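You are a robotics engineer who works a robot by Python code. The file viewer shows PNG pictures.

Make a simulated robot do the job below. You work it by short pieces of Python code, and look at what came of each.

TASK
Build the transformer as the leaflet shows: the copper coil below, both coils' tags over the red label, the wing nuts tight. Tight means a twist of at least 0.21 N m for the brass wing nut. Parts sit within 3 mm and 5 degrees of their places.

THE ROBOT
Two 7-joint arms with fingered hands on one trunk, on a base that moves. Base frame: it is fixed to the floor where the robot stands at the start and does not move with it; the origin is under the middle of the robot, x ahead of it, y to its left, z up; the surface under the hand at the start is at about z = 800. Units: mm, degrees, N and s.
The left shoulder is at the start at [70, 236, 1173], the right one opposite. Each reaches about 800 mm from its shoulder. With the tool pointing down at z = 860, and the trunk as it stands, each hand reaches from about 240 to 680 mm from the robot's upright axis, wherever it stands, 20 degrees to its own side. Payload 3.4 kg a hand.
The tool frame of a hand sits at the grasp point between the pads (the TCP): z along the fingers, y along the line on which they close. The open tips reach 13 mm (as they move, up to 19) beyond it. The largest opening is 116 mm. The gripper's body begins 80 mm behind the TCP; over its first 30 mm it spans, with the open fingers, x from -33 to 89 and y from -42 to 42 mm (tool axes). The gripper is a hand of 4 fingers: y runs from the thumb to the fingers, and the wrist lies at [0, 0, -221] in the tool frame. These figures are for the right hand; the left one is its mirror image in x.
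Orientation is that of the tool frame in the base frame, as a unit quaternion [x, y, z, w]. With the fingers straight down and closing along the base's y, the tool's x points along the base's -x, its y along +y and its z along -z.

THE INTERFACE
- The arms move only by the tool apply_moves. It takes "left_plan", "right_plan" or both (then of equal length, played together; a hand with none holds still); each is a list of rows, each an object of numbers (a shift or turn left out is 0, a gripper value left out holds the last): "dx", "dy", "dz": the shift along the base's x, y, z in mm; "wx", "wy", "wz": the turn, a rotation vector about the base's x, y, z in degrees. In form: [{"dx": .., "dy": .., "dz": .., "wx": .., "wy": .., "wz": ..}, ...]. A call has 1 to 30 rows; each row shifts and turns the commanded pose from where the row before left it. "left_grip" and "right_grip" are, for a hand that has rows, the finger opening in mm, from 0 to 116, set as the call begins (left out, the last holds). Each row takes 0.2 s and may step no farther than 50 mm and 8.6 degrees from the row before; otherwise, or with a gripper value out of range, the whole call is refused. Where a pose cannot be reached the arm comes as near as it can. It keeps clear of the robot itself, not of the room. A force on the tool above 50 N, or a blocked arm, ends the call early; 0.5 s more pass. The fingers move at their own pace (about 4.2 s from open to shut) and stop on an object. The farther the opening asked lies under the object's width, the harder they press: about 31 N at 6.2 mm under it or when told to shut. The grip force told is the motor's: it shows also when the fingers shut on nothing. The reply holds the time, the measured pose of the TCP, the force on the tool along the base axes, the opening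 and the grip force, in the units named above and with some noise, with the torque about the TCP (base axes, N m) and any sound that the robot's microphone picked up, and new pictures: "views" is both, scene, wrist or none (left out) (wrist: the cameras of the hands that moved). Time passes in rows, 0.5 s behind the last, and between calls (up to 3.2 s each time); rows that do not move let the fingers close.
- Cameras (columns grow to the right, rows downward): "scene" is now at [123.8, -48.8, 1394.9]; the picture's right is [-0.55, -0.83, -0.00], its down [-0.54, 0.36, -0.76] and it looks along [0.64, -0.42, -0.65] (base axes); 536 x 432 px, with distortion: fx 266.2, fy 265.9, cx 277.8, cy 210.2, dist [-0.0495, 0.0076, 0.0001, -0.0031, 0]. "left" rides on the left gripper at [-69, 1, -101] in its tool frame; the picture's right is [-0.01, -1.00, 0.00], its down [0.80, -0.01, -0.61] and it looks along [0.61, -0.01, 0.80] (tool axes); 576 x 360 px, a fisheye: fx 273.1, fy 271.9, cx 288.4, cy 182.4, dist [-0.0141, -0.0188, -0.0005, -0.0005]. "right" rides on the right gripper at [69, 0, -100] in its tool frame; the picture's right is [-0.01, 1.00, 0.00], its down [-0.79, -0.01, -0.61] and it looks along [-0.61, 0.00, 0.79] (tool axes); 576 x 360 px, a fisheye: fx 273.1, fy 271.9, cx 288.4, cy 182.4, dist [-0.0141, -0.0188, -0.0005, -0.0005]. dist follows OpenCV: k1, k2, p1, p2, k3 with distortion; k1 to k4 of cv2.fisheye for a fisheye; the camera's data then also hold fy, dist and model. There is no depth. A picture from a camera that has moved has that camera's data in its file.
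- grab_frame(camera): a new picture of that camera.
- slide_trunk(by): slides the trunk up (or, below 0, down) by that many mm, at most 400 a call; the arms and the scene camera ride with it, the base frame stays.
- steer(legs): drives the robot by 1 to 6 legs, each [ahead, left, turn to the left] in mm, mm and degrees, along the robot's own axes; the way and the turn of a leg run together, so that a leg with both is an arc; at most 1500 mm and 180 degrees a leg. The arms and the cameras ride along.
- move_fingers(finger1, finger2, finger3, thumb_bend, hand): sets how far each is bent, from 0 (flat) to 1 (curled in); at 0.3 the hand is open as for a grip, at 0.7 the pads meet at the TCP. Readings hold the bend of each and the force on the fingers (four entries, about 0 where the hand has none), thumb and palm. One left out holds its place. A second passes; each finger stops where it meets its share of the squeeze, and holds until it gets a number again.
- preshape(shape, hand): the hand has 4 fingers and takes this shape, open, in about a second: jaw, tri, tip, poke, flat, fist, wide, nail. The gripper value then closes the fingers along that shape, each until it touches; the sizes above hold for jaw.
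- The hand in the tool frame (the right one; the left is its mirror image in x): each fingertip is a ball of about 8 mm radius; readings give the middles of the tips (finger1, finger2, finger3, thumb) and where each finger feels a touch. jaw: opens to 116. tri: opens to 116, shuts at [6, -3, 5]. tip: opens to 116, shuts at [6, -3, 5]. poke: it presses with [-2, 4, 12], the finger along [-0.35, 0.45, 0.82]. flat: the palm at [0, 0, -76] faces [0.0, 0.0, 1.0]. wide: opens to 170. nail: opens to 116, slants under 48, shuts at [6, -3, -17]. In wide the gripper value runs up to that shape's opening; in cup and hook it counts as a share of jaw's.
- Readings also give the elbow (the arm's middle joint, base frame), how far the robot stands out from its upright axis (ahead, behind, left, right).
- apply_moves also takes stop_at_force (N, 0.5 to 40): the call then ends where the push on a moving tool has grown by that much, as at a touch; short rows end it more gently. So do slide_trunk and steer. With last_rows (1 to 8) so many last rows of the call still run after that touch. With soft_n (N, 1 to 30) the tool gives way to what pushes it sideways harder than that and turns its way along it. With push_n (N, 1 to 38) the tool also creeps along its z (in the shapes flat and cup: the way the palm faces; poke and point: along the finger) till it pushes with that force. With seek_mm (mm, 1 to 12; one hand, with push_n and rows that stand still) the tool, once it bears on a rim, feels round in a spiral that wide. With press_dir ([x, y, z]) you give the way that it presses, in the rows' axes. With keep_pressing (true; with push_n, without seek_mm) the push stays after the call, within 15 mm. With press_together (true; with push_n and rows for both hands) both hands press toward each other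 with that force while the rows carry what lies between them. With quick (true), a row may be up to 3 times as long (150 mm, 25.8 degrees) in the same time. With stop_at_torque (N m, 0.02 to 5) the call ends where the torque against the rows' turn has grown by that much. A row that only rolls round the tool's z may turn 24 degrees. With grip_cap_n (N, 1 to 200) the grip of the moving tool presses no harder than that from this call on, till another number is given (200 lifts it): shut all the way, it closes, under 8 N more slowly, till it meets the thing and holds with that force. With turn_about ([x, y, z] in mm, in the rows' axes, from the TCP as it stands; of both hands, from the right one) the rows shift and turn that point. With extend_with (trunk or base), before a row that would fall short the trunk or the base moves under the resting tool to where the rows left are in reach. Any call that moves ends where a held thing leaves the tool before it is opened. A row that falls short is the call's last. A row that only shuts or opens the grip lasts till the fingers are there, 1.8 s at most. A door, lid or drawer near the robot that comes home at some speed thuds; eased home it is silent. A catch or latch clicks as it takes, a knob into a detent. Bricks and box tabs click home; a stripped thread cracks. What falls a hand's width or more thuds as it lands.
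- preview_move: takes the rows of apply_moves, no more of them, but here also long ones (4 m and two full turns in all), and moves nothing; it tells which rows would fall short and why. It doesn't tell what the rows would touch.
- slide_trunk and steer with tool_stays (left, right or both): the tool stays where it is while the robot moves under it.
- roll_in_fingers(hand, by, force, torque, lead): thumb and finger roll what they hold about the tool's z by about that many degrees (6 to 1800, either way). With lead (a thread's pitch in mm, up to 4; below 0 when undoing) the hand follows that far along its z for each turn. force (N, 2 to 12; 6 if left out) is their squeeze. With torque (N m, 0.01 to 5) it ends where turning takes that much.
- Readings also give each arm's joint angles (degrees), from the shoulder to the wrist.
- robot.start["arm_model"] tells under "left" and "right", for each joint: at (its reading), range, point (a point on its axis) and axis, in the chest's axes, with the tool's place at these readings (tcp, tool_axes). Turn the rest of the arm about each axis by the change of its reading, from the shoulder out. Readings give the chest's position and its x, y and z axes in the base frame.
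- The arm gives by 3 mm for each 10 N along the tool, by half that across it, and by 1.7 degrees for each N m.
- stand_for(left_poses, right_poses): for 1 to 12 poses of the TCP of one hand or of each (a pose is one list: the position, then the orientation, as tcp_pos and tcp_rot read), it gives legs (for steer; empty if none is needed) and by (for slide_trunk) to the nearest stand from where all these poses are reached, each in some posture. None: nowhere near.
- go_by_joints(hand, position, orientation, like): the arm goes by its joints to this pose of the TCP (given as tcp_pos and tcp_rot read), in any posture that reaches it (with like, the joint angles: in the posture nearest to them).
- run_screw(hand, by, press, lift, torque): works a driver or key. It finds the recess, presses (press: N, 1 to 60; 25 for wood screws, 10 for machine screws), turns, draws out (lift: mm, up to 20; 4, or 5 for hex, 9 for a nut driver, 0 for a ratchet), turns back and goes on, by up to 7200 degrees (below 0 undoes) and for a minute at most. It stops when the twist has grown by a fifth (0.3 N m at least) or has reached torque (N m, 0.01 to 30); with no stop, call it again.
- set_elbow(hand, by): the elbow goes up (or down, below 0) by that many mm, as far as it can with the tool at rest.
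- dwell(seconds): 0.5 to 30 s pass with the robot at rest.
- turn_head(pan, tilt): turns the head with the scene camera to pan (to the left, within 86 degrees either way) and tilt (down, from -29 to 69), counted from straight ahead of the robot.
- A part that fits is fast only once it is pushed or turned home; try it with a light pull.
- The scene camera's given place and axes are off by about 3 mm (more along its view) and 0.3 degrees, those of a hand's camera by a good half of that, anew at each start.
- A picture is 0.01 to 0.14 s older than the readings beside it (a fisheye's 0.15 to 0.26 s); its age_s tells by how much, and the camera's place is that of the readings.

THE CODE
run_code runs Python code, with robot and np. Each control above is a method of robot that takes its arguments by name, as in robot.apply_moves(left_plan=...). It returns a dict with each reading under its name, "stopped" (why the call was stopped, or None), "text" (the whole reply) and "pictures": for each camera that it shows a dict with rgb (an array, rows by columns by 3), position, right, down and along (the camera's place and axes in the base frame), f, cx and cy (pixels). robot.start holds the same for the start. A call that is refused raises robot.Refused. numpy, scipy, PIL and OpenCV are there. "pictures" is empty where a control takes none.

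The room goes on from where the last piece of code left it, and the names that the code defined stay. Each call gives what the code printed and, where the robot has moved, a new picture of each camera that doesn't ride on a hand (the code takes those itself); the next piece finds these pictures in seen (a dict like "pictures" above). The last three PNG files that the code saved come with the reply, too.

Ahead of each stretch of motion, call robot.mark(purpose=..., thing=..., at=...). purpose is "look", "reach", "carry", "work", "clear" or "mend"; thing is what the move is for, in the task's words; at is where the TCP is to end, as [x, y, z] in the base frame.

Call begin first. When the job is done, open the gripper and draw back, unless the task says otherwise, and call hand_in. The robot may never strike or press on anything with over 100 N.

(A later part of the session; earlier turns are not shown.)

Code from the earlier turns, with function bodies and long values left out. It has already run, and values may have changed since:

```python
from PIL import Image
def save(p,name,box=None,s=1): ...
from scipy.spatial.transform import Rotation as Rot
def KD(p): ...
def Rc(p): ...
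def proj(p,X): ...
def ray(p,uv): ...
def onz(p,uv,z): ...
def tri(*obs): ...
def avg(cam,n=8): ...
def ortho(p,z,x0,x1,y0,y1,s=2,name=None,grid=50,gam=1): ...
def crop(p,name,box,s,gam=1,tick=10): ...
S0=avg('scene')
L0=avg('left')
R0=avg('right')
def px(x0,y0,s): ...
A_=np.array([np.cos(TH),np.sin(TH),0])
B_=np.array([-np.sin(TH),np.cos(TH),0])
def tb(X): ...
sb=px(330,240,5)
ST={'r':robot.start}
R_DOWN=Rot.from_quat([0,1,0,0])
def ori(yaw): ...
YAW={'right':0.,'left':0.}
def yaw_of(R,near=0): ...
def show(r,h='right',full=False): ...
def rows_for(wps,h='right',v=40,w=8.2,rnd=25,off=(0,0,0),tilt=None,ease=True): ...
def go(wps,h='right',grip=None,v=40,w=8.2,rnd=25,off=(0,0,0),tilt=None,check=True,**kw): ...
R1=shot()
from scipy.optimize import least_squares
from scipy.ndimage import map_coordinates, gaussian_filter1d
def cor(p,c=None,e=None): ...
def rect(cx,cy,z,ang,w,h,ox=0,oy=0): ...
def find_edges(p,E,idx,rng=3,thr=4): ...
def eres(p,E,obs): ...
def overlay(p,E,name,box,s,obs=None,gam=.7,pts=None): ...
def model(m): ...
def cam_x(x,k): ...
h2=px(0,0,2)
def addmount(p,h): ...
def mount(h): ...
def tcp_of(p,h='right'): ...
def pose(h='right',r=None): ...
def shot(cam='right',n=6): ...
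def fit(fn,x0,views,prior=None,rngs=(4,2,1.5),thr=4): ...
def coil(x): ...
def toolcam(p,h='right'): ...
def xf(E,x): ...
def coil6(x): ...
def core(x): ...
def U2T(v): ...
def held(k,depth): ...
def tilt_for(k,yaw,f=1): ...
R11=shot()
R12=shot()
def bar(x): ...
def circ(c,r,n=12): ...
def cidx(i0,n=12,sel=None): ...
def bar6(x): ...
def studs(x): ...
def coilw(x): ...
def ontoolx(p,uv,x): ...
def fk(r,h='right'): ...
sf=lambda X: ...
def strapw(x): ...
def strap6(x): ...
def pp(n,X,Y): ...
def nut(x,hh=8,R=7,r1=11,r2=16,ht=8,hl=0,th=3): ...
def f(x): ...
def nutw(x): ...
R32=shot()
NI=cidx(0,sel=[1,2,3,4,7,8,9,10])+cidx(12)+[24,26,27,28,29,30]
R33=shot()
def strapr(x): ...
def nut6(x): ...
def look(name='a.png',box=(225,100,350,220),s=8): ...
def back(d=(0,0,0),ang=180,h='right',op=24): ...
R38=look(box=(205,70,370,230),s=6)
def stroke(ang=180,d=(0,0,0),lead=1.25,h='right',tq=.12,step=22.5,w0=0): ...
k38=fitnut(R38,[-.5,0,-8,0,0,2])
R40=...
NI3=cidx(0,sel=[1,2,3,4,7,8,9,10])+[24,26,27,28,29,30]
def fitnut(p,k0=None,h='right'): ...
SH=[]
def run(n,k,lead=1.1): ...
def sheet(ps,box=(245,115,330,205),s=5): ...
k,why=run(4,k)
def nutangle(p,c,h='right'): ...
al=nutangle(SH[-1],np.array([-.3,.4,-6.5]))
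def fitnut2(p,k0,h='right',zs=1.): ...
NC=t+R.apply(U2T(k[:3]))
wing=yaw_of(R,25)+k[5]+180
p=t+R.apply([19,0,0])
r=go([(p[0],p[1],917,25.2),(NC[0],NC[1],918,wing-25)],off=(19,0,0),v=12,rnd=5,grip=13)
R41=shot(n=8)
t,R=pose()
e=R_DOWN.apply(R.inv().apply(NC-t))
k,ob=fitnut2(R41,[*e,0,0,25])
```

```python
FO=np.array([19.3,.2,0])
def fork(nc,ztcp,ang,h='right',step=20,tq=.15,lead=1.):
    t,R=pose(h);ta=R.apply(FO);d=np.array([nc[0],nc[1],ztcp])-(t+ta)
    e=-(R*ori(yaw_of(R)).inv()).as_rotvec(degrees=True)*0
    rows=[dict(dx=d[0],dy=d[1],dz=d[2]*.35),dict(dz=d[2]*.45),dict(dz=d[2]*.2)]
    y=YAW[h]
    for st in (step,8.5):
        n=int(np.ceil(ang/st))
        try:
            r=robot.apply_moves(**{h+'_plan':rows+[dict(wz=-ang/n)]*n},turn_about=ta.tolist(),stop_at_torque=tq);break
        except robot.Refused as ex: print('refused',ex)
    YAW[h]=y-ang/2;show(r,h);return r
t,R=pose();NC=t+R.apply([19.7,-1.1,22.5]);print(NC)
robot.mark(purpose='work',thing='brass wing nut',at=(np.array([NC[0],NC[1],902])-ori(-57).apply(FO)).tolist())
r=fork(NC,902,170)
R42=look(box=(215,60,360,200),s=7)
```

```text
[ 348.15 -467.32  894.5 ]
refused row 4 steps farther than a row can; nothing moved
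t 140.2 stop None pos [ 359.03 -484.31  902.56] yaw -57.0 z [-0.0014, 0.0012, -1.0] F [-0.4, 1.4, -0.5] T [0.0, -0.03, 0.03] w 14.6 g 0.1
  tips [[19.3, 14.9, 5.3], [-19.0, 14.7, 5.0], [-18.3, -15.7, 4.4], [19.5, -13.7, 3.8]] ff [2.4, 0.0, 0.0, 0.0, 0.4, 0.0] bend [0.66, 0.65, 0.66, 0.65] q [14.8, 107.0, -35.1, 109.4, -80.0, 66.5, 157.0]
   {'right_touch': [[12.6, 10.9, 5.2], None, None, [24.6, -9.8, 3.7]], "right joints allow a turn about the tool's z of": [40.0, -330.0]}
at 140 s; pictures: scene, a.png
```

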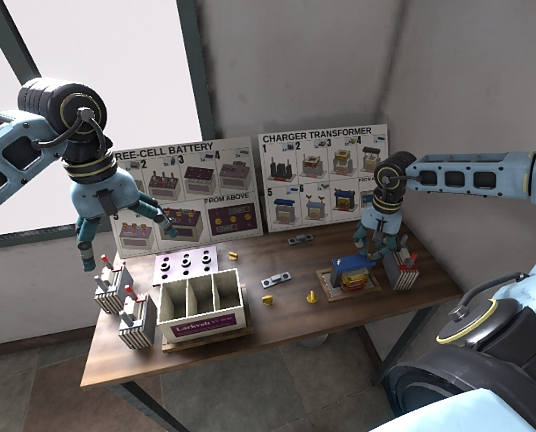

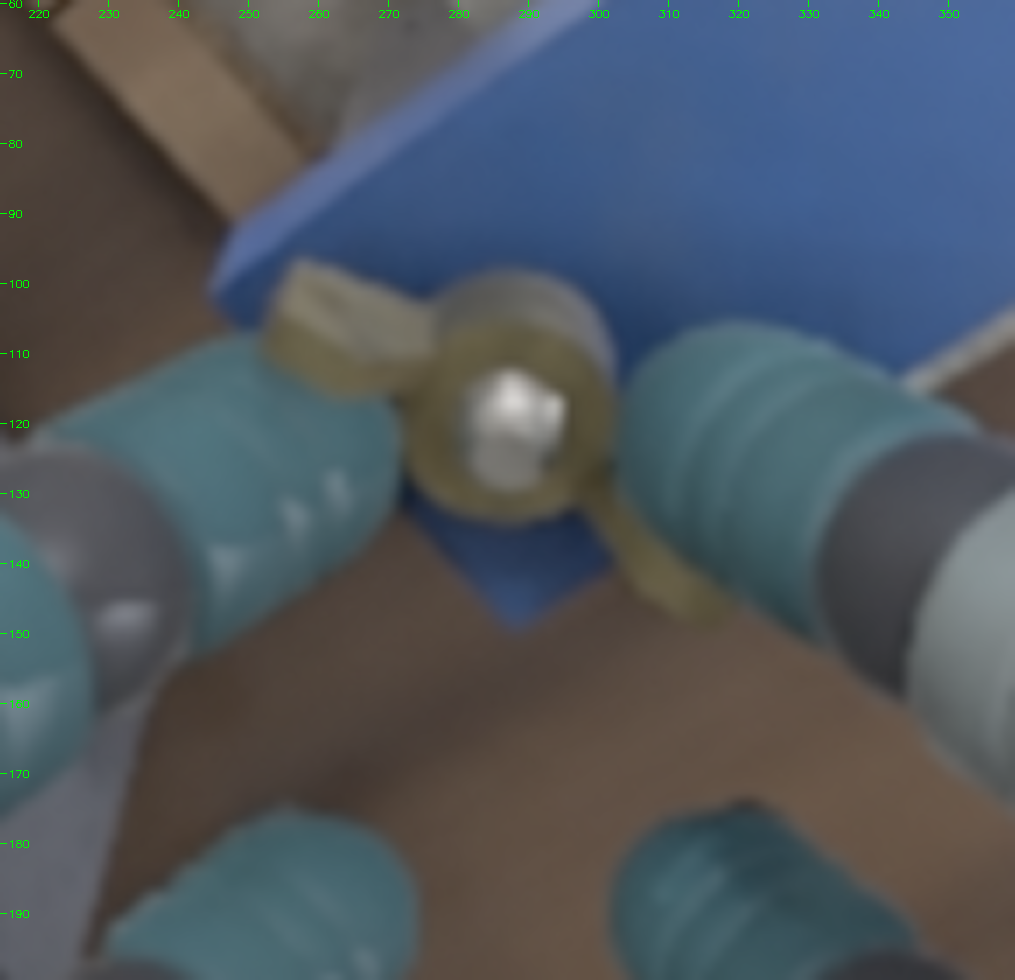

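```python
def hop(ang=205,dz=-.5,d=(0,0),h='right',lift=16):
    t,R=pose(h);ta=R.apply(FO);mid=ang-30;n=int(np.ceil(mid/20))
    rows=[dict(wz=5,dz=lift*.4),dict(wz=10,dz=lift*.45),dict(wz=15,dz=lift*.15)]+[dict(wz=mid/n,dx=d[0]/n,dy=d[1]/n)]*n+[dict(dz=-2),dict(dz=-(lift-4)/2),dict(dz=-(lift-4)/2),dict(dz=-2+dz)]
    y=YAW[h];r=robot.apply_moves(**{h+'_plan':rows},turn_about=ta.tolist(),quick=True);YAW[h]=y+ang;show(r,h);return r
def turn(ang=205,free=25,step=6.7,d=(0,0,0),h='right',tq=.1):
    t,R=pose(h);ta=R.apply(FO);nf=int(np.ceil(free/8.5));n=min(30-nf,int(np.ceil((ang-free)/step)))
    rows=[dict(wz=-free/nf,dx=d[0]/nf,dy=d[1]/nf,dz=d[2]/nf) for i in range(nf)]+[dict(wz=-(ang-free)/n)]*n
    y=YAW[h];r=robot.apply_moves(**{h+'_plan':rows},turn_about=ta.tolist(),stop_at_torque=tq);YAW[h]=y-ang/2;show(r,h);return r
def seenut(zexp=-7.5,h='right'):
    p=shot(h,8);SH.append(p);c=np.array([-FO[0],FO[1],zexp]);al=nutangle(p,c,h);k,ob=fitnut2(p,[*c,0,0,al],h,zs=.7)
    res=np.median(abs(eres(cor(toolcam(p,h)),nut6(k),ob[0])));t,R=tcp_of(p,h);print('   nut at',t+R.apply(U2T(k[:3])),'wing',round(yaw_of(R,YAW[h])+k[5],1))
    return k,res<.45
SH=[]
k,ok=seenut()
r=hop(205,-.8);k,ok=seenut()
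if ok and 15<k[5]<45 and abs(k[0]+19.3)<2.5 and abs(k[1])<2:
    t,R=pose();d=R.apply([(-k[0]-.4-19.3)*.6,(k[1]-.2)*.6,0])
    r=turn(205,20,d=d);k,ok=seenut()
sheet(SH,(245,75,330,165))
```

```text
fit [-19.18   0.39  -8.75   0.01  -0.01  53.74] sd [0.2  0.05 0.44 0.1  0.1  0.17] res [(51, 0.19)]
   nut at [ 348.9  -467.99  893.84] wing -3.3
t 143.7 stop None pos [ 332.99 -458.09  901.68] yaw 147.9 z [-0.0014, 0.0031, -1.0] F [0.5, 0.3, 0.1] T [0.01, 0.0, 0.0] w 12.3 g 0.1
  tips [[19.2, 14.1, 4.9], [-19.0, 14.7, 5.0], [-18.3, -15.7, 4.4], [19.3, -13.8, 4.3]] ff [0.1, 0.0, 0.0, 0.0, 0.1, 0.0] bend [0.66, 0.65, 0.66, 0.66] q [23.2, 110.9, -44.3, 118.7, -81.4, 64.1, -43.1]
   {"right joints allow a turn about the tool's z of": [240.0, -130.0]}
fit [-19.03   0.24  -9.37   0.01   0.04  28.68] sd [0.21 0.04 0.43 0.1  0.11 0.15] res [(50, 0.21)]
   nut at [ 348.98 -468.38  892.28] wing 176.6
t 150.2 stop None pos [ 359.45 -483.21  901.7 ] yaw -57.0 z [-0.0058, -0.0002, -1.0] F [0.3, 1.0, 0.9] T [-0.01, 0.02, -0.01] w 11.6 g 0.0
  tips [[19.0, 14.8, 5.5], [-19.0, 14.7, 5.0], [-18.3, -15.7, 4.4], [18.5, -14.8, 4.3]] ff [2.1, 0.1, 0.0, 0.0, 0.7, 0.0] bend [0.66, 0.65, 0.66, 0.66] q [15.9, 106.3, -35.5, 109.3, -80.6, 67.6, 157.1]
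   {'right_touch': [[13.0, 10.5, 5.7], None, None, [23.6, -9.5, 4.9]], "right joints allow a turn about the tool's z of": [20.0, -330.0]}
fit [-18.79   0.4   -8.49  -0.    -0.01  54.93] sd [0.2  0.05 0.41 0.1  0.1  0.18] res [(53, 0.21)]
   nut at [ 349.49 -467.25  893.27] wing -2.0
at 150 s; pictures: scene, a.png
```

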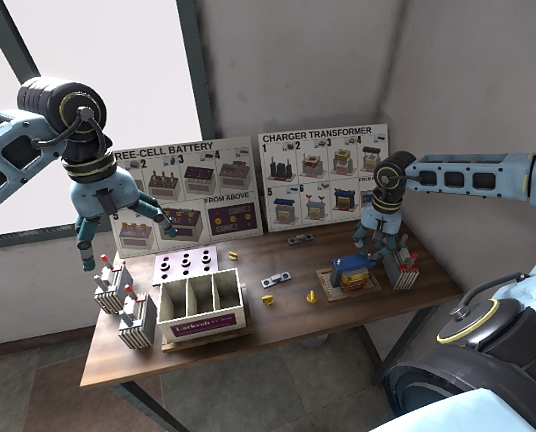

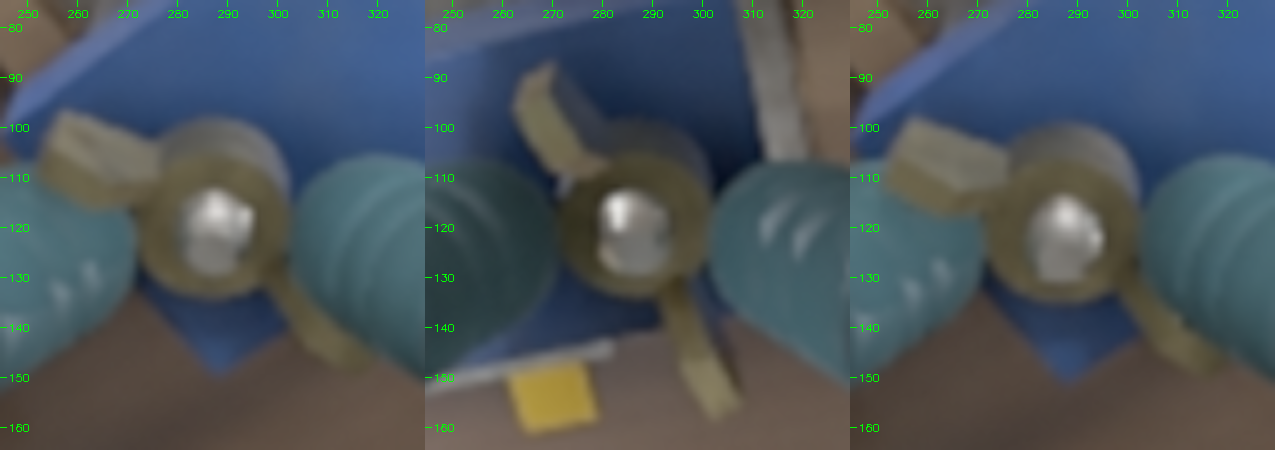

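```python
def rundown(n,ang=205):
    for i in range(n):
        z=pose()[0][2]
        r=hop(ang,-.7 if z>899.8 else 0)
        if r['stopped']: return 'hop stopped'
        k,ok=seenut(-8.5)
        if not(ok and 15<k[5]<45 and abs(k[0]+19.3)<2.5 and abs(k[1])<2): return 'check'
        t,R=pose();d=R.apply([(-k[0]-19.3)*.4,(k[1]-.2)*.4,0])
        r=turn(ang,20,d=d);k,ok=seenut(-8.5)
        if r['stopped']: return 'stopped'
        if r['right_torque'][2]>.09 or not 45<k[5]<62: return 'check2'
    return 'more'
SH=[];print(rundown(5));sheet(SH[-6:],(245,75,330,165))
```

```text
t 153.7 stop None pos [ 331.24 -458.92  901.79] yaw 147.9 z [-0.0022, 0.0042, -1.0] F [0.9, -0.2, -0.4] T [0.0, 0.04, -0.02] w 14.2 g 0.1
  tips [[18.9, 13.5, 4.6], [-19.0, 14.7, 5.0], [-18.3, -15.7, 4.4], [18.3, -14.9, 3.8]] ff [0.2, 0.0, 0.0, 0.0, 0.2, 0.0] bend [0.66, 0.65, 0.66, 0.65] q [24.6, 110.5, -45.4, 118.8, -81.7, 64.6, -43.0]
   {"right joints allow a turn about the tool's z of": [240.0, -130.0]}
fit [-20.18  -0.01  -8.5    0.02   0.    30.15] sd [0.15 0.04 0.32 0.1  0.1  0.15] res [(52, 0.12)]
   nut at [ 348.32 -469.61  893.21] wing 178.0
t 160.2 stop None pos [ 360.24 -482.71  900.62] yaw -56.8 z [-0.0053, -0.0001, -1.0] F [-0.1, 1.2, -0.1] T [-0.02, 0.01, 0.1] w 13.3 g 0.2
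  tips [[19.3, 14.6, 5.1], [-19.0, 14.7, 5.0], [-18.3, -15.7, 4.4], [18.8, -14.6, 5.8]] ff [5.1, 0.0, 0.1, 0.0, 3.3, 0.0] bend [0.65, 0.65, 0.66, 0.66] q [20.7, 104.4, -39.0, 109.3, -82.6, 69.4, 157.4]
   {'right_touch': [[14.1, 12.8, 4.9], None, None, [23.7, -12.4, 4.8]], "right joints allow a turn about the tool's z of": [10.0, -330.0]}
fit [-18.65   0.28  -7.96   0.    -0.01  59.36] sd [0.17 0.05 0.35 0.1  0.1  0.23] res [(49, 0.24)]
   nut at [ 350.22 -466.95  892.73] wing 2.5
check2
at 160 s; pictures: scene, a.png
```

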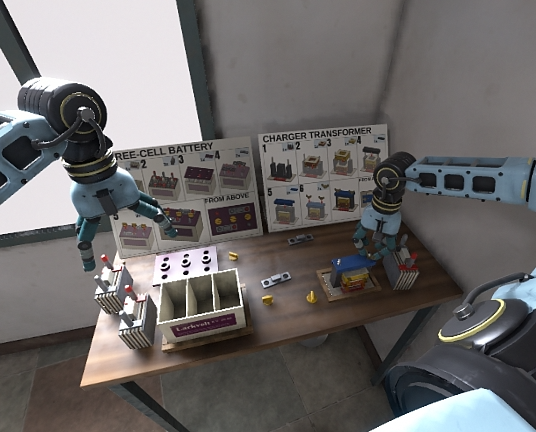

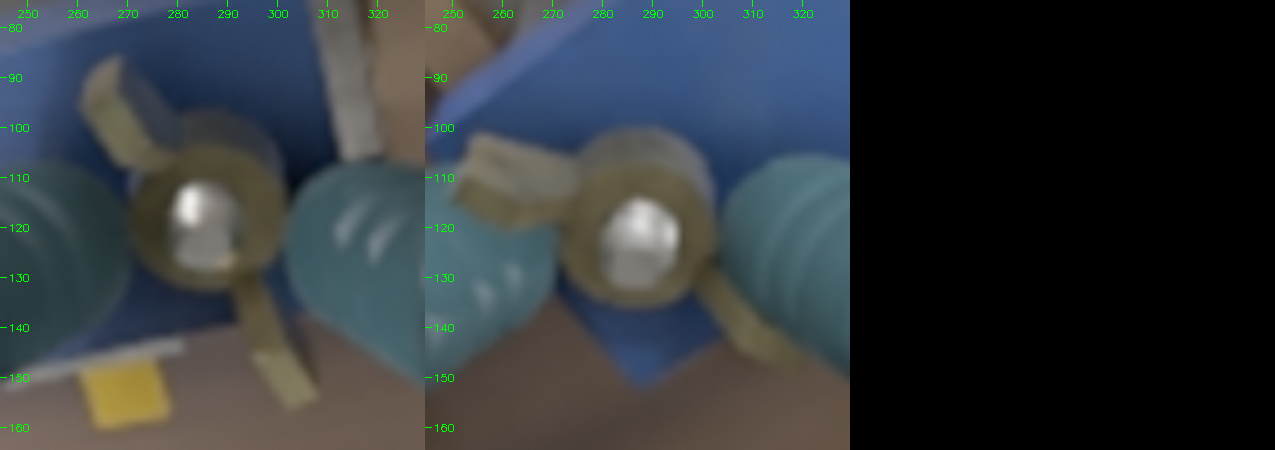

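```python
def twist(r,h='right'):
    t,R=pose(h);ta=R.apply(FO)/1000;F=np.array(r.get(h+'_mean force',r[h+'_force']));ff=r[h+'_finger forces']
    tz=r[h+'_torque'][2]-np.cross(ta,F)[2];print('   twist about stud %.3f, by fingers %.3f'%(tz,(ff[0]+ff[4])*.013));return tz
SH=[]
r=hop(207,-.6);k,ok=seenut(-8)
if ok and 15<k[5]<45 and abs(k[0]+19.3)<2.5 and abs(k[1])<2:
    t,R=pose();d=R.apply([(-k[0]-19.3)*.7,(k[1]-.2)*.7,0])
    r=turn(20+27*3.5,20,step=3.5,d=d,tq=.21);twist(r);k,ok=seenut(-8)
sheet(SH,(245,75,330,165))
```

```text
t 163.8 stop None pos [ 331.26 -458.65  902.09] yaw 150.0 z [-0.0017, 0.0016, -1.0] F [0.2, 0.6, 0.0] T [-0.01, 0.0, 0.03] w 12.1 g 0.0
  tips [[19.3, 14.6, 5.1], [-19.0, 14.7, 5.0], [-18.3, -15.7, 4.4], [18.5, -14.9, 4.2]] ff [0.1, 0.0, 0.1, 0.0, 0.2, 0.0] bend [0.65, 0.65, 0.66, 0.66] q [25.8, 110.2, -46.4, 118.9, -82.3, 64.9, -45.0]
   {"right joints allow a turn about the tool's z of": [220.0, -120.0]}
fit [-20.08   0.08  -8.03   0.05  -0.02  32.84] sd [0.15 0.04 0.31 0.11 0.1  0.15] res [(52, 0.15)]
   nut at [ 348.6  -468.75  894.02] wing 182.8
t 169.5 stop stopped in row 18 (right hand): the torque grew by the amount asked; the commanded pose is now the measured one pos [ 350.55 -448.95  901.33] yaw 83.1 z [-0.0022, 0.0002, -1.0] F [-0.5, -1.8, 0.5] T [-0.03, 0.0, 0.16] w 11.6 g 1.1
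  tips [[19.6, 15.5, 4.6], [-18.6, 12.5, 5.0], [-18.9, -11.8, 4.2], [17.9, -14.8, 5.4]] ff [6.7, 0.1, 0.1, 0.0, 5.1, 0.1] bend [0.64, 0.67, 0.67, 0.66] q [23.7, 104.7, -40.8, 116.4, -84.9, 69.5, 24.5]
   {'right_touch': [[14.6, 13.0, 4.6], None, None, [22.9, -12.2, 5.1]], "right joints allow a turn about the tool's z of": [150.0, -190.0], 'stopped in row 18 (right hand)': 'the torque grew by the amount asked; the commanded pose is now the measured one'}
   twist about stud 0.165, by fingers 0.153
fit [-18.95   0.73  -6.73   0.03   0.    63.44] sd [0.14 0.04 0.29 0.1  0.1  0.2 ] res [(50, 0.1)]
   nut at [ 347.52 -467.66  894.6 ] wing 146.5
at 170 s; pictures: scene, a.png
```

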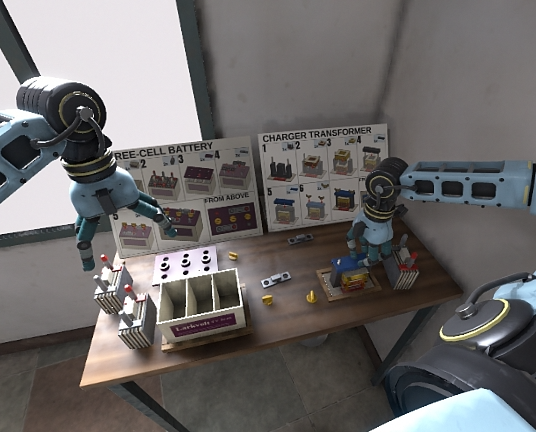

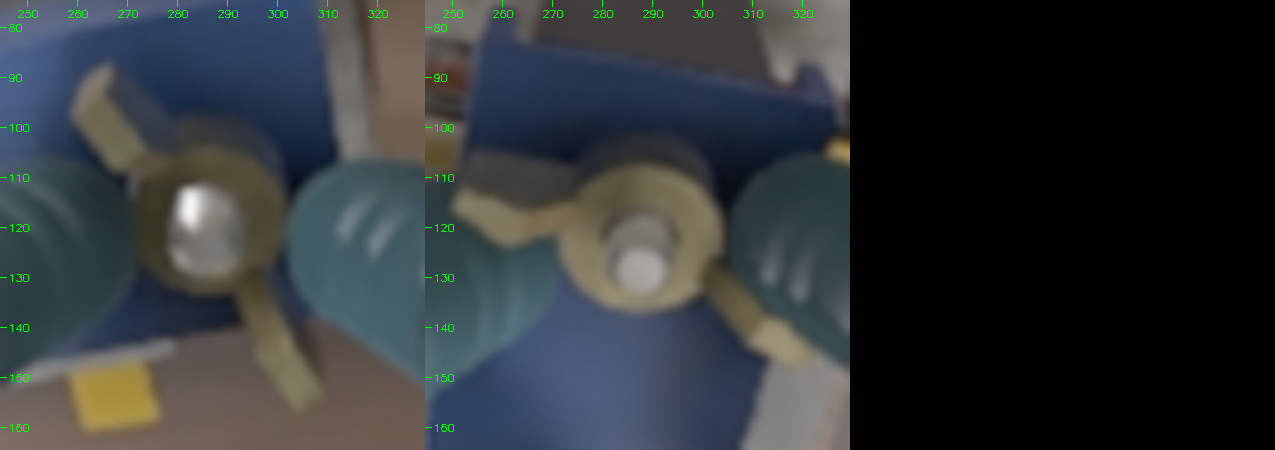

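```python
def nudge(ang,tq,step=3,d=(0,0,0),h='right'):
    t,R=pose(h);ta=R.apply(FO);n=int(np.ceil(ang/step))
    r=robot.apply_moves(**{h+'_plan':[dict(wz=-ang/n,dx=d[0]/n,dy=d[1]/n,dz=d[2]/n)]*n},turn_about=ta.tolist(),stop_at_torque=tq);show(r,h);twist(r,h);return r
r=nudge(30,.2);k,ok=seenut(-7.5)
sheet(SH,(245,75,330,165))
```

```text
t 172.2 stop stopped in row 8 (right hand): the torque grew by the amount asked; the commanded pose is now the measured one pos [ 356.53 -451.52  901.65] yaw 64.7 z [-0.0043, 0.0008, -1.0] F [0.5, -1.2, 1.4] T [-0.02, -0.01, 0.25] w 11.4 g 0.6
  tips [[19.6, 15.5, 4.6], [-18.6, 12.5, 5.0], [-18.4, -13.8, 3.7], [17.7, -15.4, 5.0]] ff [8.8, 0.0, 0.0, 0.0, 7.9, 0.0] bend [0.64, 0.67, 0.66, 0.66] q [22.9, 103.2, -39.3, 115.0, -85.3, 70.8, 42.6]
   {'right_touch': [[13.9, 14.1, 4.4], None, None, [21.3, -13.3, 4.5]], "right joints allow a turn about the tool's z of": [130.0, -210.0], 'stopped in row 8 (right hand)': 'the torque grew by the amount asked; the commanded pose is now the measured one'}
   twist about stud 0.231, by fingers 0.217
fit [-18.97   0.46  -6.49   0.02  -0.04  65.98] sd [0.18 0.05 0.37 0.1  0.11 0.23] res [(45, 0.18)]
   nut at [ 347.97 -468.47  895.18] wing 130.7
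at 172 s; pictures: scene, a.png
```

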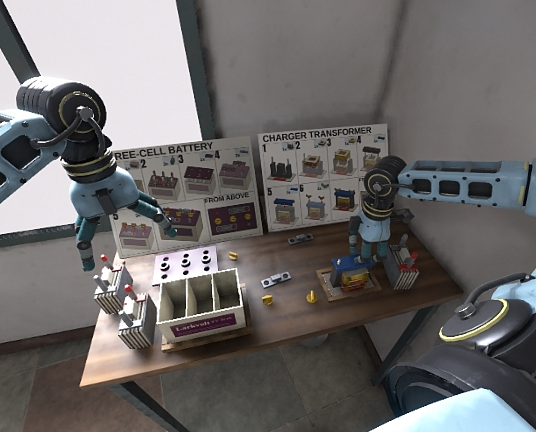

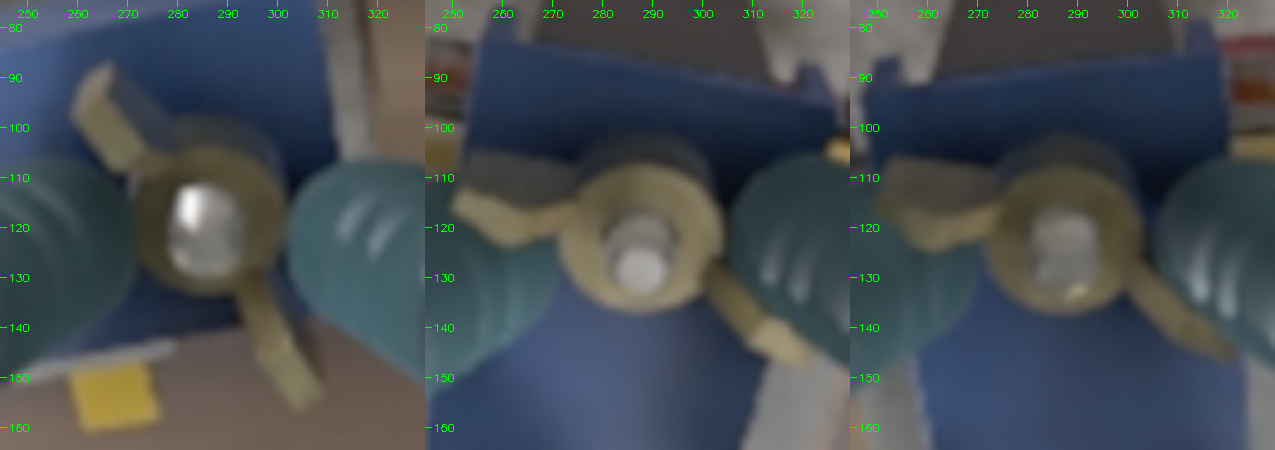

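```python
r=nudge(7,.25,step=2.4);k,ok=seenut(-7.5)
p=SH[-1]
sx,ob=fit(strapr,[362.6,-429.5,884,69],[(p,[1,(0,.02,.12),(0,.3,.5),(2,.5,.7),3])],np.array([3,3,3,3]),thr=2,rngs=(6,4,2,1.5))
overlay(cor(p),strapr(sx),'a.png',(190,60,390,300),4.5,ob[0]);
```

```text
t 173.5 stop None pos [ 359.06 -452.43  902.13] yaw 58.0 z [-0.007, 0.0026, -1.0] F [-2.7, -1.8, -0.5] T [0.0, -0.05, 0.39] w 11.4 g 0.7
  tips [[19.1, 16.8, 4.3], [-18.6, 12.5, 5.0], [-18.4, -13.8, 3.7], [17.7, -15.4, 5.0]] ff [14.4, 0.1, 0.0, 0.1, 11.8, 0.0] bend [0.64, 0.67, 0.66, 0.66] q [22.7, 102.5, -38.6, 114.1, -85.4, 71.6, 48.9]
   {'right_touch': [[14.1, 15.6, 4.6], None, None, [21.7, -13.5, 5.0]], "right joints allow a turn about the tool's z of": [120.0, -220.0]}
   twist about stud 0.415, by fingers 0.341
fit [-18.68   0.73  -6.73  -0.02  -0.03  68.38] sd [0.14 0.04 0.29 0.1  0.11 0.25] res [(44, 0.12)]
   nut at [ 348.49 -467.86  895.43] wing 126.4
fit [ 363.13 -431.39  885.23   70.51] sd [0.09 0.08 0.15 0.27] res [(44, 0.2)]
at 174 s; pictures: scene, a.png
```

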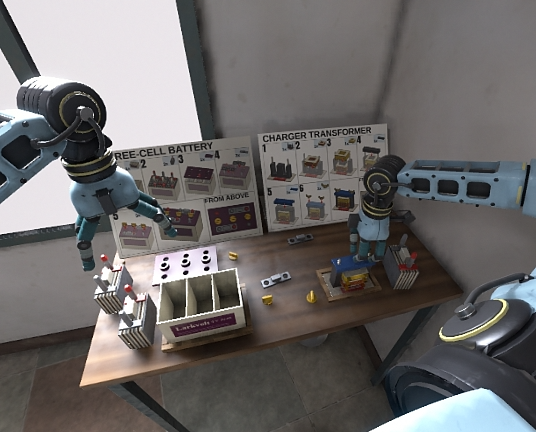

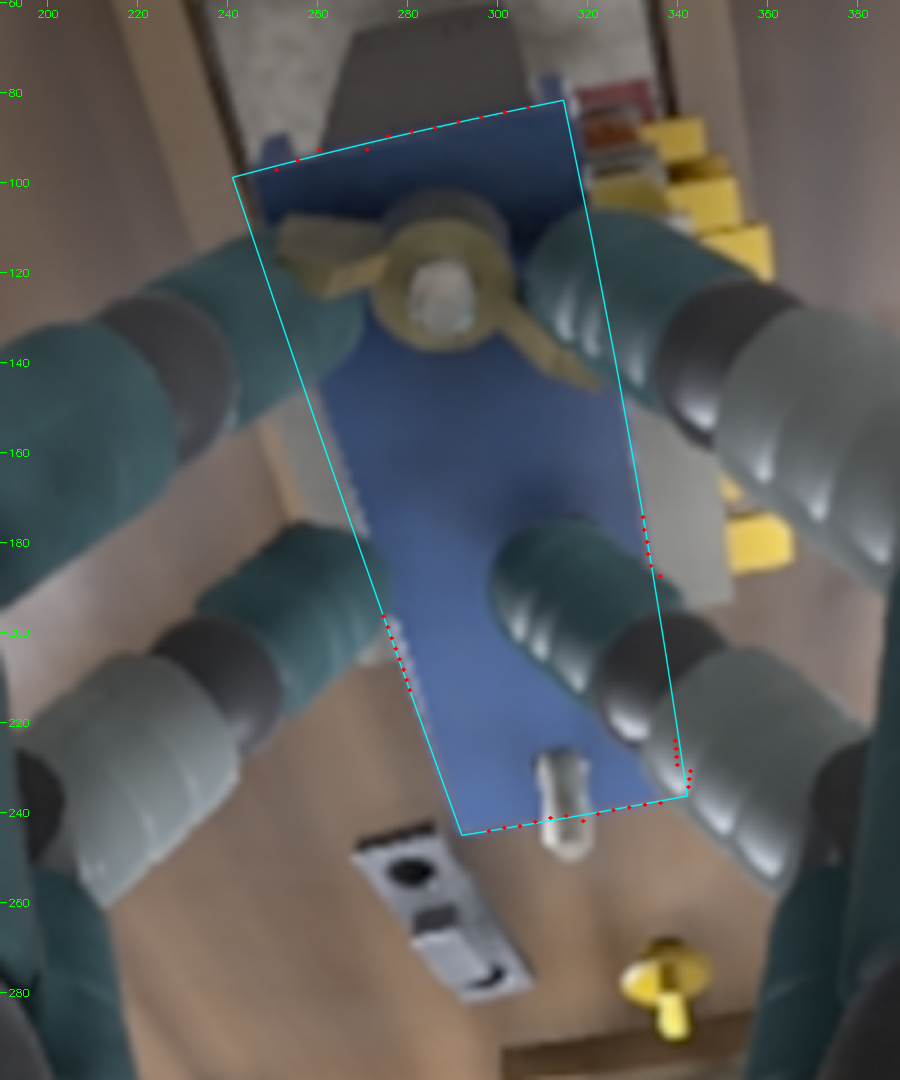

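```python
N2=np.array([750,54,806.]);ims=[]
for p in (R11,R12,S0):
    u=np.round(proj(cor(p),N2)).astype(int);x0=max(0,u[0]-22);box=(int(x0),int(u[1]-22),int(x0+44),int(u[1]+22));print(box,proj(cor(p),N2))
    ims.append(crop(p,None,box,10,gam=.9))
Image.fromarray(np.hstack(ims)).save('a.png')
sa_=px(80,220,6)
for n,o in {'red far':[(S0,sa_(143,220)),(R11,h2(70,645))],'grey far':[(S0,sa_(100,345)),(R11,h2(133,695))],'top far right':[(S0,sa_(260,268)),(R11,h2(70,575))],'bottom far right':[(S0,sa_(318,358)),(R11,h2(117,505))]}.items():
    X,e=tri(*[(cor(p),u) for p,u in o]);print(n,X,tb(X),e)
print('leaflet',tb(onz(cor(S0),sa_(245,230),799.5)),tb(onz(cor(S0),sa_(1098,88),799.5)),'lid',tb(onz(cor(S0),sa_(457,212),805)),tb(N2))
ortho(cor(S0),803,560,880,-150,220,3,'b.png');
```

```text
(1, 209, 45, 253) [ 22.79 231.13]
(0, 226, 44, 270) [ 12.91 248.42]
(103, 239, 147, 283) [124.85 261.28]
red far [674.21  75.46 917.67] [606.69 303.62 917.67] [array([0.1, 0.2]), array([-0.3,  0.1])]
grey far [616.31  95.99 921.11] [545.26 302.9  921.11] [array([-0.1, -0.2]), array([ 0.2, -0.1])]
top far right [684.16  50.13 867.42] [624.76 283.29 867.42] [array([-0.7, -1.7]), array([ 2.3, -0.5])]
bottom far right [678.39  48.66 799.15] [619.87 279.91 799.15] [array([0.3, 0.6]), array([-1. ,  0.2])]
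leaflet [707.71 328.54 799.5 ] [709.2  -90.06 799.5 ] lid [691.54 226.56 805.  ] [685.22 309.65 806.  ]
at 174 s; pictures: a.png, b.png
```

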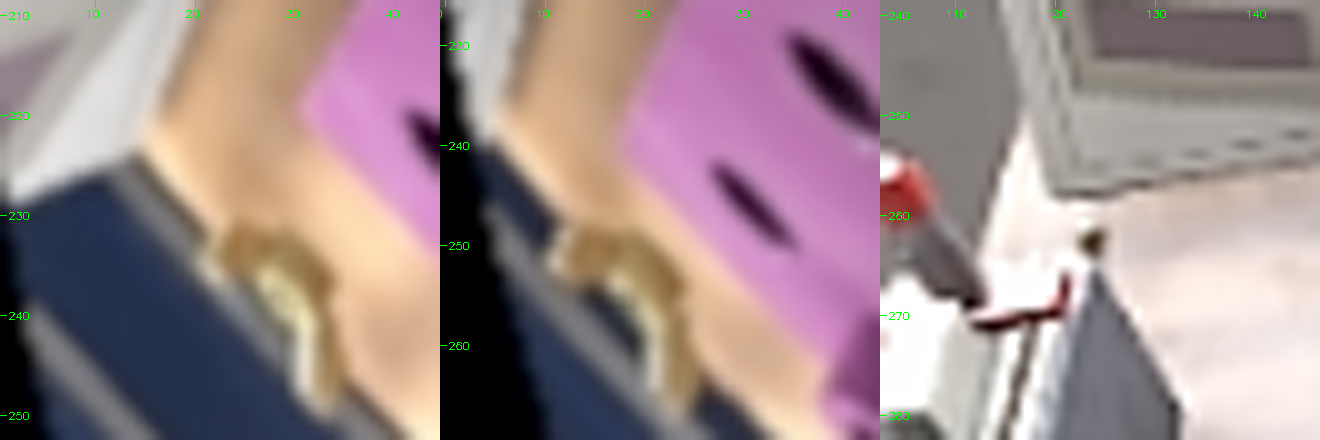

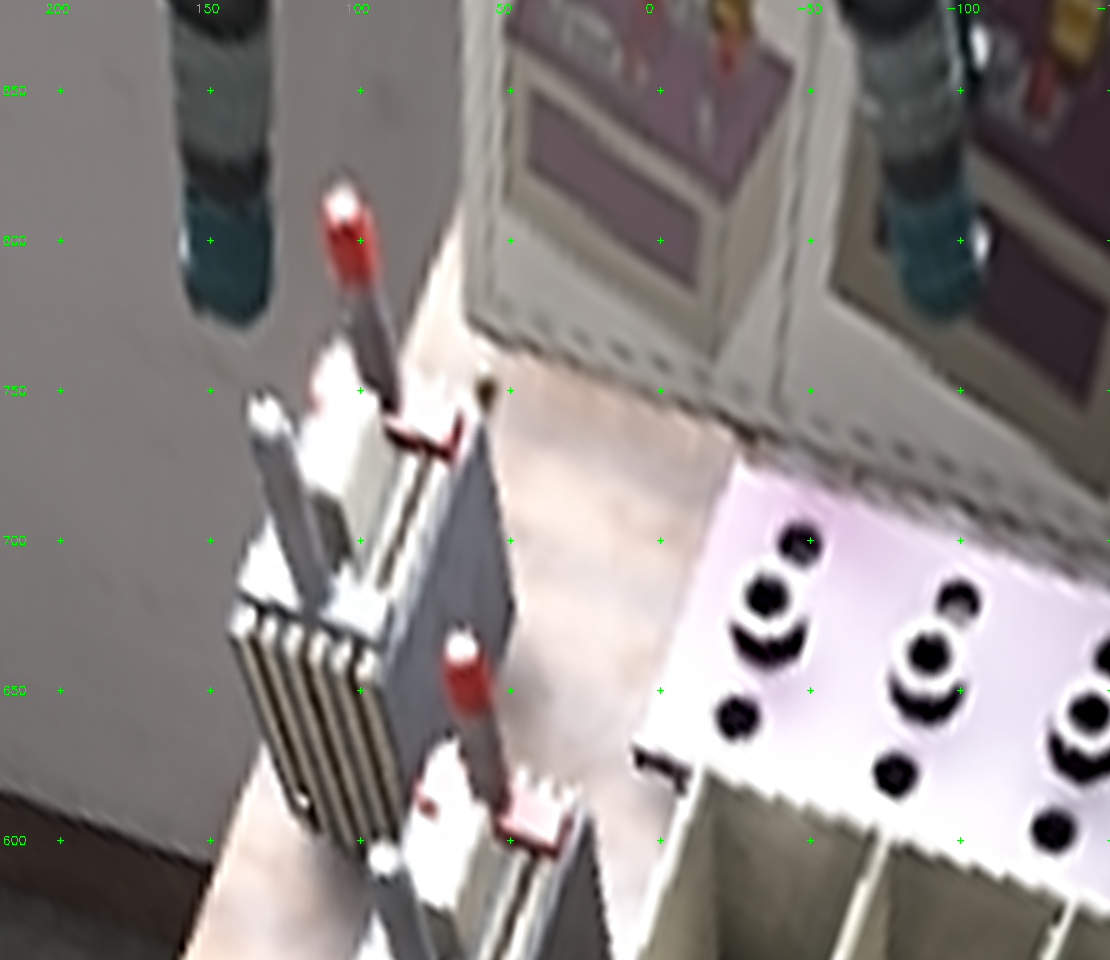

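```python
a11=px(1,209,10);a12=lambda X,Y:px(0,226,10)(X-440,Y);a0=lambda X,Y:px(103,239,10)(X-880,Y)
for p,f_,U in [(R11,a11,[(280,290,808.5),(210,265,816.5),(316,395,816.5)]),(R12,a12,[(628,285,808.5),(556,263,816.5),(665,395,816.5)])]:
    print([tb(onz(cor(p),f_(x_,y_),z)) for x_,y_,z in U])
X,e=tri((cor(R11),a11(210,265)),(cor(R12),a12(556,263)),(cor(S0),a0(1090,228)));print(tb(X),e)
print('leaflet corner',tb(tri((cor(R11),a11(145,150)),(cor(S0),a0(1060,198)))[0]))
# leaflet lean: top corners lie in the planes b = const
def onb(p,uv,b):
    d=ray(p,uv);s=(b-p['position']@B_)/(d@B_);return p['position']+s*d
print(tb(onb(cor(S0),px(255,120,9)(27,128),-110.3)),tb(onb(cor(S0),px(255,120,9)(1188,36),-531.9)))
```

```text
[array([671.21, 302.91, 808.5 ]), array([683.44, 298.18, 816.5 ]), array([657.17, 305.66, 816.5 ])]
[array([672.62, 298.23, 808.5 ]), array([684.71, 294.59, 816.5 ]), array([658.91, 303.39, 816.5 ])]
[683.82 311.77 811.46] [array([ 0.2, -0.3]), array([0.9, 0.2]), array([-0.3, -0.7])]
leaflet corner [704.64 326.98 801.44]
[ 838.83 -110.3  1073.51] [ 848.56 -531.9  1063.78]
at 174 s; pictures: none, as the robot has not moved
```

```python
N2=A_*671+B_*310;SL=np.array([376.6,-392.3,0]);print(N2)
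def P7(p,z,yaw): return [float(p[0]),float(p[1]),float(z)]+ori(yaw).as_quat().tolist()
for nm,kw in {'R nut':dict(right_poses=[P7(N2,817,144),P7(N2,960,144)]),
 'R all':dict(right_poses=[P7(N2,817,144),P7(N2,960,144)]+[P7(SL-ori(y).apply([19,0,0]),901,y) for y in(-30,60,150,200)]),
 'L nut':dict(left_poses=[P7(N2,817,-36),P7(N2,960,-36)]),
 'L all':dict(left_poses=[P7(N2,817,-36),P7(N2,960,-36)]+[P7(SL+ori(y).apply([19,0,0]),901,y) for y in(-120,-30,60)])}.items():
    print(nm,robot.stand_for(**kw)['text'])
```

```text
[736.77  59.24   0.  ]
R nut legs: [[225.0, 300.0, 0.0]]
by: 0.0
R all legs: [[150.0, 75.0, 0.0], [0.0, 0.0, 30.0]]
by: 0.0
L nut legs: [[225.0, -150.0, 0.0]]
by: 0.0
L all legs: [[150.0, -150.0, 0.0], [0.0, 0.0, -30.0]]
by: 0.0
at 174 s; pictures: scene
```

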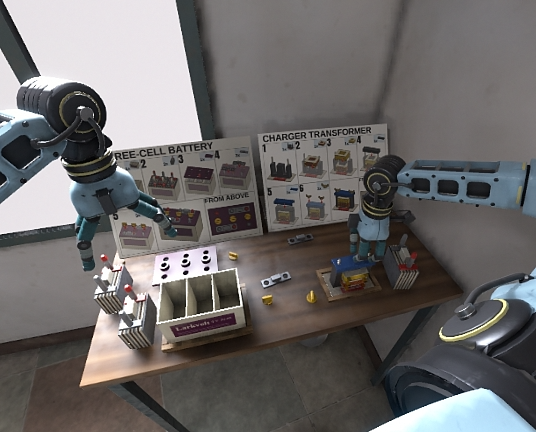

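```python
X,e=tri((cor(R0),h2(865,12)),(cor(R1),h2(772,307)),(cor(L0),h2(506,256)));print('button',X,e)
for z in (X[2]-20,X[2]-120):
    print(z,[onz(cor(R0),h2(*u),z) for u in [(860,47),(780,37),(715,24),(685,5),(903,15)]])
print('leg right foot',tb(onz(cor(S0),sb(215,730),0)))
print('leg left',[tb(cor(S0)['position']+ray(cor(S0),u)*((412-cor(S0)['position']@A_)/(ray(cor(S0),u)@A_))) for u in [(110,386),(133,382),(148,431),(168,431)]])
m=robot.start['arm_model']['right'];lo,hi=np.array(m['range']).T
def fkq(q):
    R=Rot.identity();t=np.zeros(3);el=None
    for i,(p,a,d) in enumerate(zip(m['point'],m['axis'],q-np.array(m['at']))):
        pw=R.apply(p)+t;aw=R.apply(a)
        if i==3: el=pw
        Ri=Rot.from_rotvec(aw*d,degrees=True);R=Ri*R;t=Ri.apply(t-pw)+pw
    return R.apply(m['tcp'])+t,R*Rot.from_matrix(np.array(m['tool_axes']).T),el
q0=np.array(ST['r']['right_joint angles'])
def ik(base,p,yaw):
    Rb=Rot.from_euler('z',base[2],degrees=True);pc=Rb.inv().apply(np.array(p)-[base[0],base[1],1173]);Rt=Rb.inv()*ori(yaw)
    def f(q):
        t,R,_=fkq(q);return np.concatenate([t-pc,(R*Rt.inv()).as_rotvec(degrees=True)*3,(q-q0)[:6]*.01])
    s=q0.copy();s[6]=np.clip(107-yaw+base[2],-170,170)
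    so=least_squares(f,s,bounds=(lo,hi));return so.x.round(0),round(np.linalg.norm(so.fun[:6]),1),tb(Rb.apply(fkq(so.x)[2])+[base[0],base[1],1173]).round(0)
for base in [(100,90,18),(110,110,15),(90,100,22),(120,130,10)]:
    print(base);print('  nut',*ik(base,[722,64,817],144));print('  stud',*ik(base,[370,-375,901],100));print('  rstud',*ik(base,[348,-450,901],100))
```

```text
button [134.72 122.18 245.62] [array([-0.3, -1.1]), array([-0.8,  0.8]), array([ 0.3, -0.2])]
225.61741687439587 [array([210.11, 129.23, 225.62]), array([219.95, -32.99, 225.62]), array([ 210.73, -151.73,  225.62]), array([ 180.45, -204.21,  225.62]), array([121.04, 220.95, 225.62])]
125.61741687439587 [array([210.68, 183.48, 125.62]), array([221.56,   4.22, 125.62]), array([ 211.36, -127.  ,  125.62]), array([ 177.9 , -184.98,  125.62]), array([112.26, 284.84, 125.62])]
leg right foot [ 400.78 -521.4     0.  ]
leg left [array([412.  , 345.02, 671.15]), array([412.  , 293.9 , 665.25]), array([412.  , 403.78, 202.56]), array([412.  , 352.51, 135.48])]
(100, 90, 18)
  nut [  63.   26.  -65.   57. -116.   87.   -9.] 0.0 [ 505.   46. 1068.]
  stud [ 41. 147. -90. 129. -71.  44. -17.] 0.0 [ 259. -246. 1335.]
  rstud [ 46. 145. -97. 115. -64.  48. -35.] 0.0 [ 251. -258. 1317.]
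(110, 110, 15)
  nut [  63.   25.  -66.   59. -117.   87.  -10.] 0.0 [ 502.   48. 1066.]
  stud [ 40. 144. -88. 127. -70.  45. -20.] 0.0 [ 254. -237. 1330.]
  rstud [ 45. 142. -94. 112. -63.  49. -37.] 0.0 [ 249. -249. 1312.]
(90, 100, 22)
  nut [  60.   34.  -63.   62. -116.   87.   -9.] 0.0 [ 506.   45. 1067.]
  stud [ 17. 147. -90. 125. -38.  28. -43.] 3.4 [ 328. -173. 1378.]
  rstud [  48.  147. -101.  110.  -61.   48.  -39.] 0.0 [ 253. -240. 1314.]
(120, 130, 10)
  nut [  64.   21.  -67.   57. -117.   87.  -12.] 0.0 [ 491.   55. 1068.]
  stud [ 38. 139. -82. 124. -70.  47. -20.] 0.0 [ 247. -236. 1322.]
  rstud [ 42. 136. -89. 109. -63.  50. -38.] 0.0 [ 246. -246. 1306.]
at 174 s; pictures: none, as the robot has not moved
```

```python
base=(112,185,12)
print('  nut',*ik(base,[722,64,817],144));print('  stud',*ik(base,[370,-375,901],100))
t,R=pose();p=t+R.apply(FO)
robot.mark(purpose='clear',thing='brass wing nut',at=(np.array([p[0]+15,p[1]+25,975])-ori(132).apply(FO)).tolist())
r=go([(p[0],p[1],903,68),(p[0],p[1],930,85),(p[0]+15,p[1]+25,975,132)],off=FO,v=25,rnd=8)
R43=shot()
robot.mark(purpose='reach',thing='brass wing nut',at=[737,59,817])
r=robot.steer(legs=[[131,172,12]]);show(r);print(r['robot x, y, heading'],r['left_tcp_pos'])
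L44=shot('left');S44=shot('scene');R44=shot()
crop(R43,'a.png',(0,0,576,360),2,gam=.7,tick=50)
crop(L44,'b.png',(0,0,576,360),2,gam=.8,tick=50);
```

```text
nut [  61.   32.  -64.   63. -116.   87.  -16.] 0.0 [ 476.   65. 1065.]
  stud [ 41. 136. -87. 110. -64.  50. -32.] 0.0 [ 238. -189. 1308.]
t 176.4 stop None pos [ 351.22 -429.19  973.51] yaw 131.4 z [-0.0003, -0.0008, -1.0] F [0.5, 0.4, 0.4] T [0.01, 0.02, 0.01] w 13.0 g 0.1
  tips [[18.2, 15.6, 3.9], [-18.9, 14.5, 4.7], [-19.3, -13.8, 3.8], [19.0, -15.0, 5.3]] ff [0.1, 0.0, 0.0, 0.0, 0.0, 0.0] bend [0.66, 0.65, 0.66, 0.66] q [29.6, 107.7, -33.6, 120.3, -78.1, 79.9, -21.5]
   {"right joints allow a turn about the tool's z of": [210.0, -150.0]}
t 178.8 stop None pos [ 543.41 -162.25  973.36] yaw 143.4 z [0.0031, 0.0052, -1.0] F [0.4, 0.1, 0.2] T [0.02, 0.04, 0.02] w 13.0 g 0.1
  tips [[18.2, 15.6, 3.9], [-18.9, 14.5, 4.7], [-19.3, -13.8, 3.8], [19.0, -15.0, 5.3]] ff [0.0, 0.0, 0.0, 0.0, 0.0, 0.0] bend [0.65, 0.65, 0.66, 0.66] q [29.9, 108.1, -33.9, 120.2, -77.7, 79.5, -21.9]
[112.8, 182.5, 12.1] [617.7, 283.8, 1073.3]
at 179 s; pictures: scene, a.png, b.png
```

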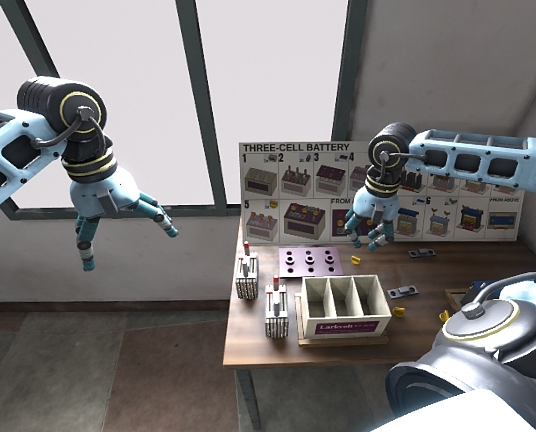

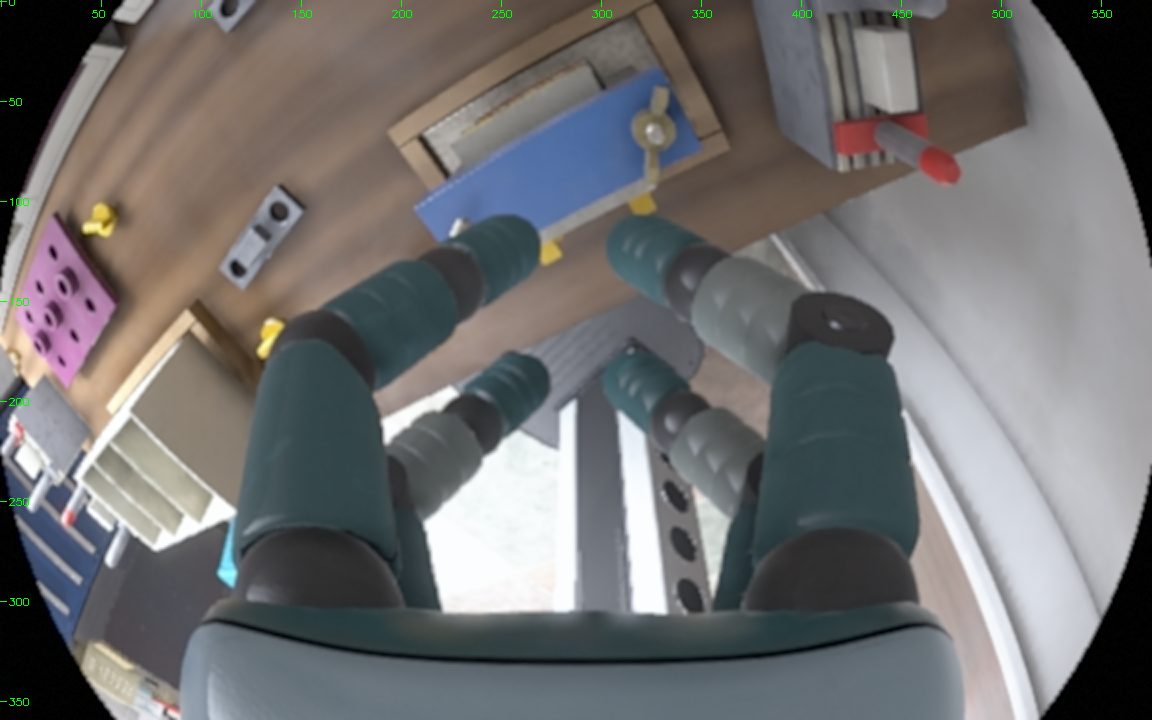

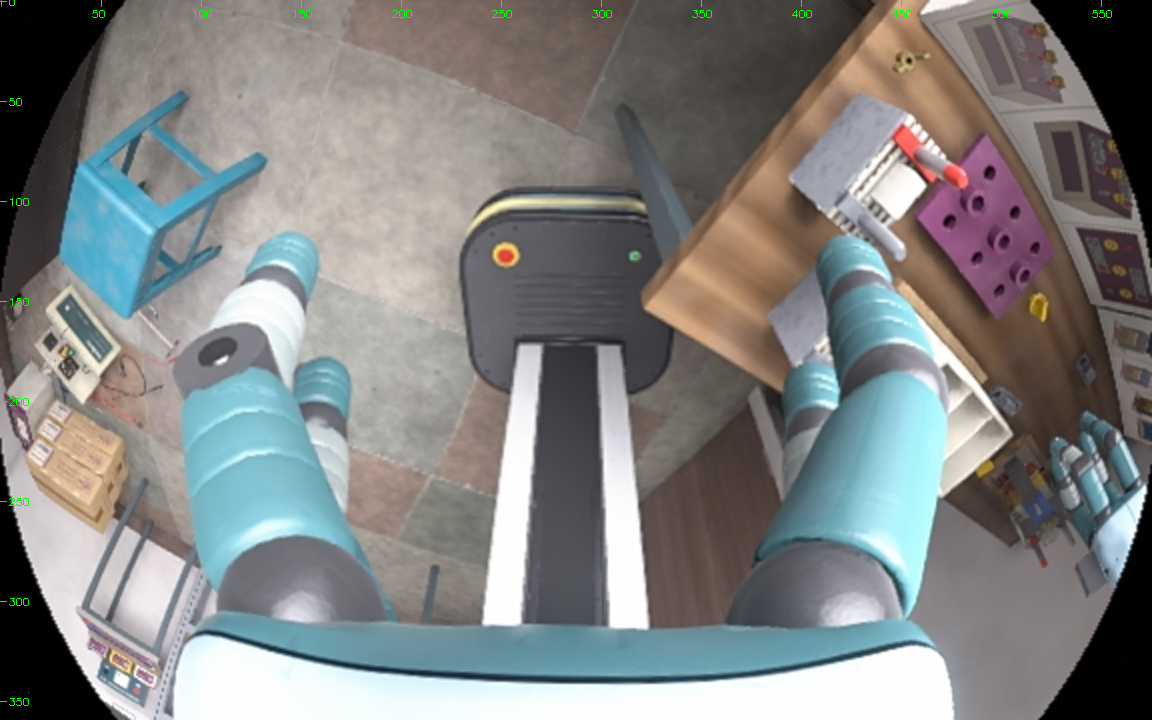

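```python
a=crop(L44,None,(420,0,500,100),8,gam=.8)
u=np.round(proj(cor(R44),N2+[0,0,806])).astype(int);print(u);box=(int(u[0]-40),int(u[1]-40),int(u[0]+40),int(u[1]+60));print(box)
b=crop(R44,None,box,8,gam=.9);Image.fromarray(np.hstack([a,b])).save('a.png')
crop(S44,'b.png',(225,130,345,290),6)
print('top left corner',tb(tri((cor(S44),(239,142.5)),(cor(S0),(98,151)))[0]))
print(tb(onb(cor(S44),(531,139),-531.9)),tb(onz(cor(S44),(517,240.5),799.5)),tb(onz(cor(S44),(243.5,244),799.5)))
```

```text
[63 88]
(23, 48, 103, 148)
top left corner [ 880.62  331.51 1050.71]
[ 857.09 -531.9  1072.61] [ 703.49 -538.92  799.5 ] [712.5  326.49 799.5 ]
at 179 s; pictures: a.png, b.png
```

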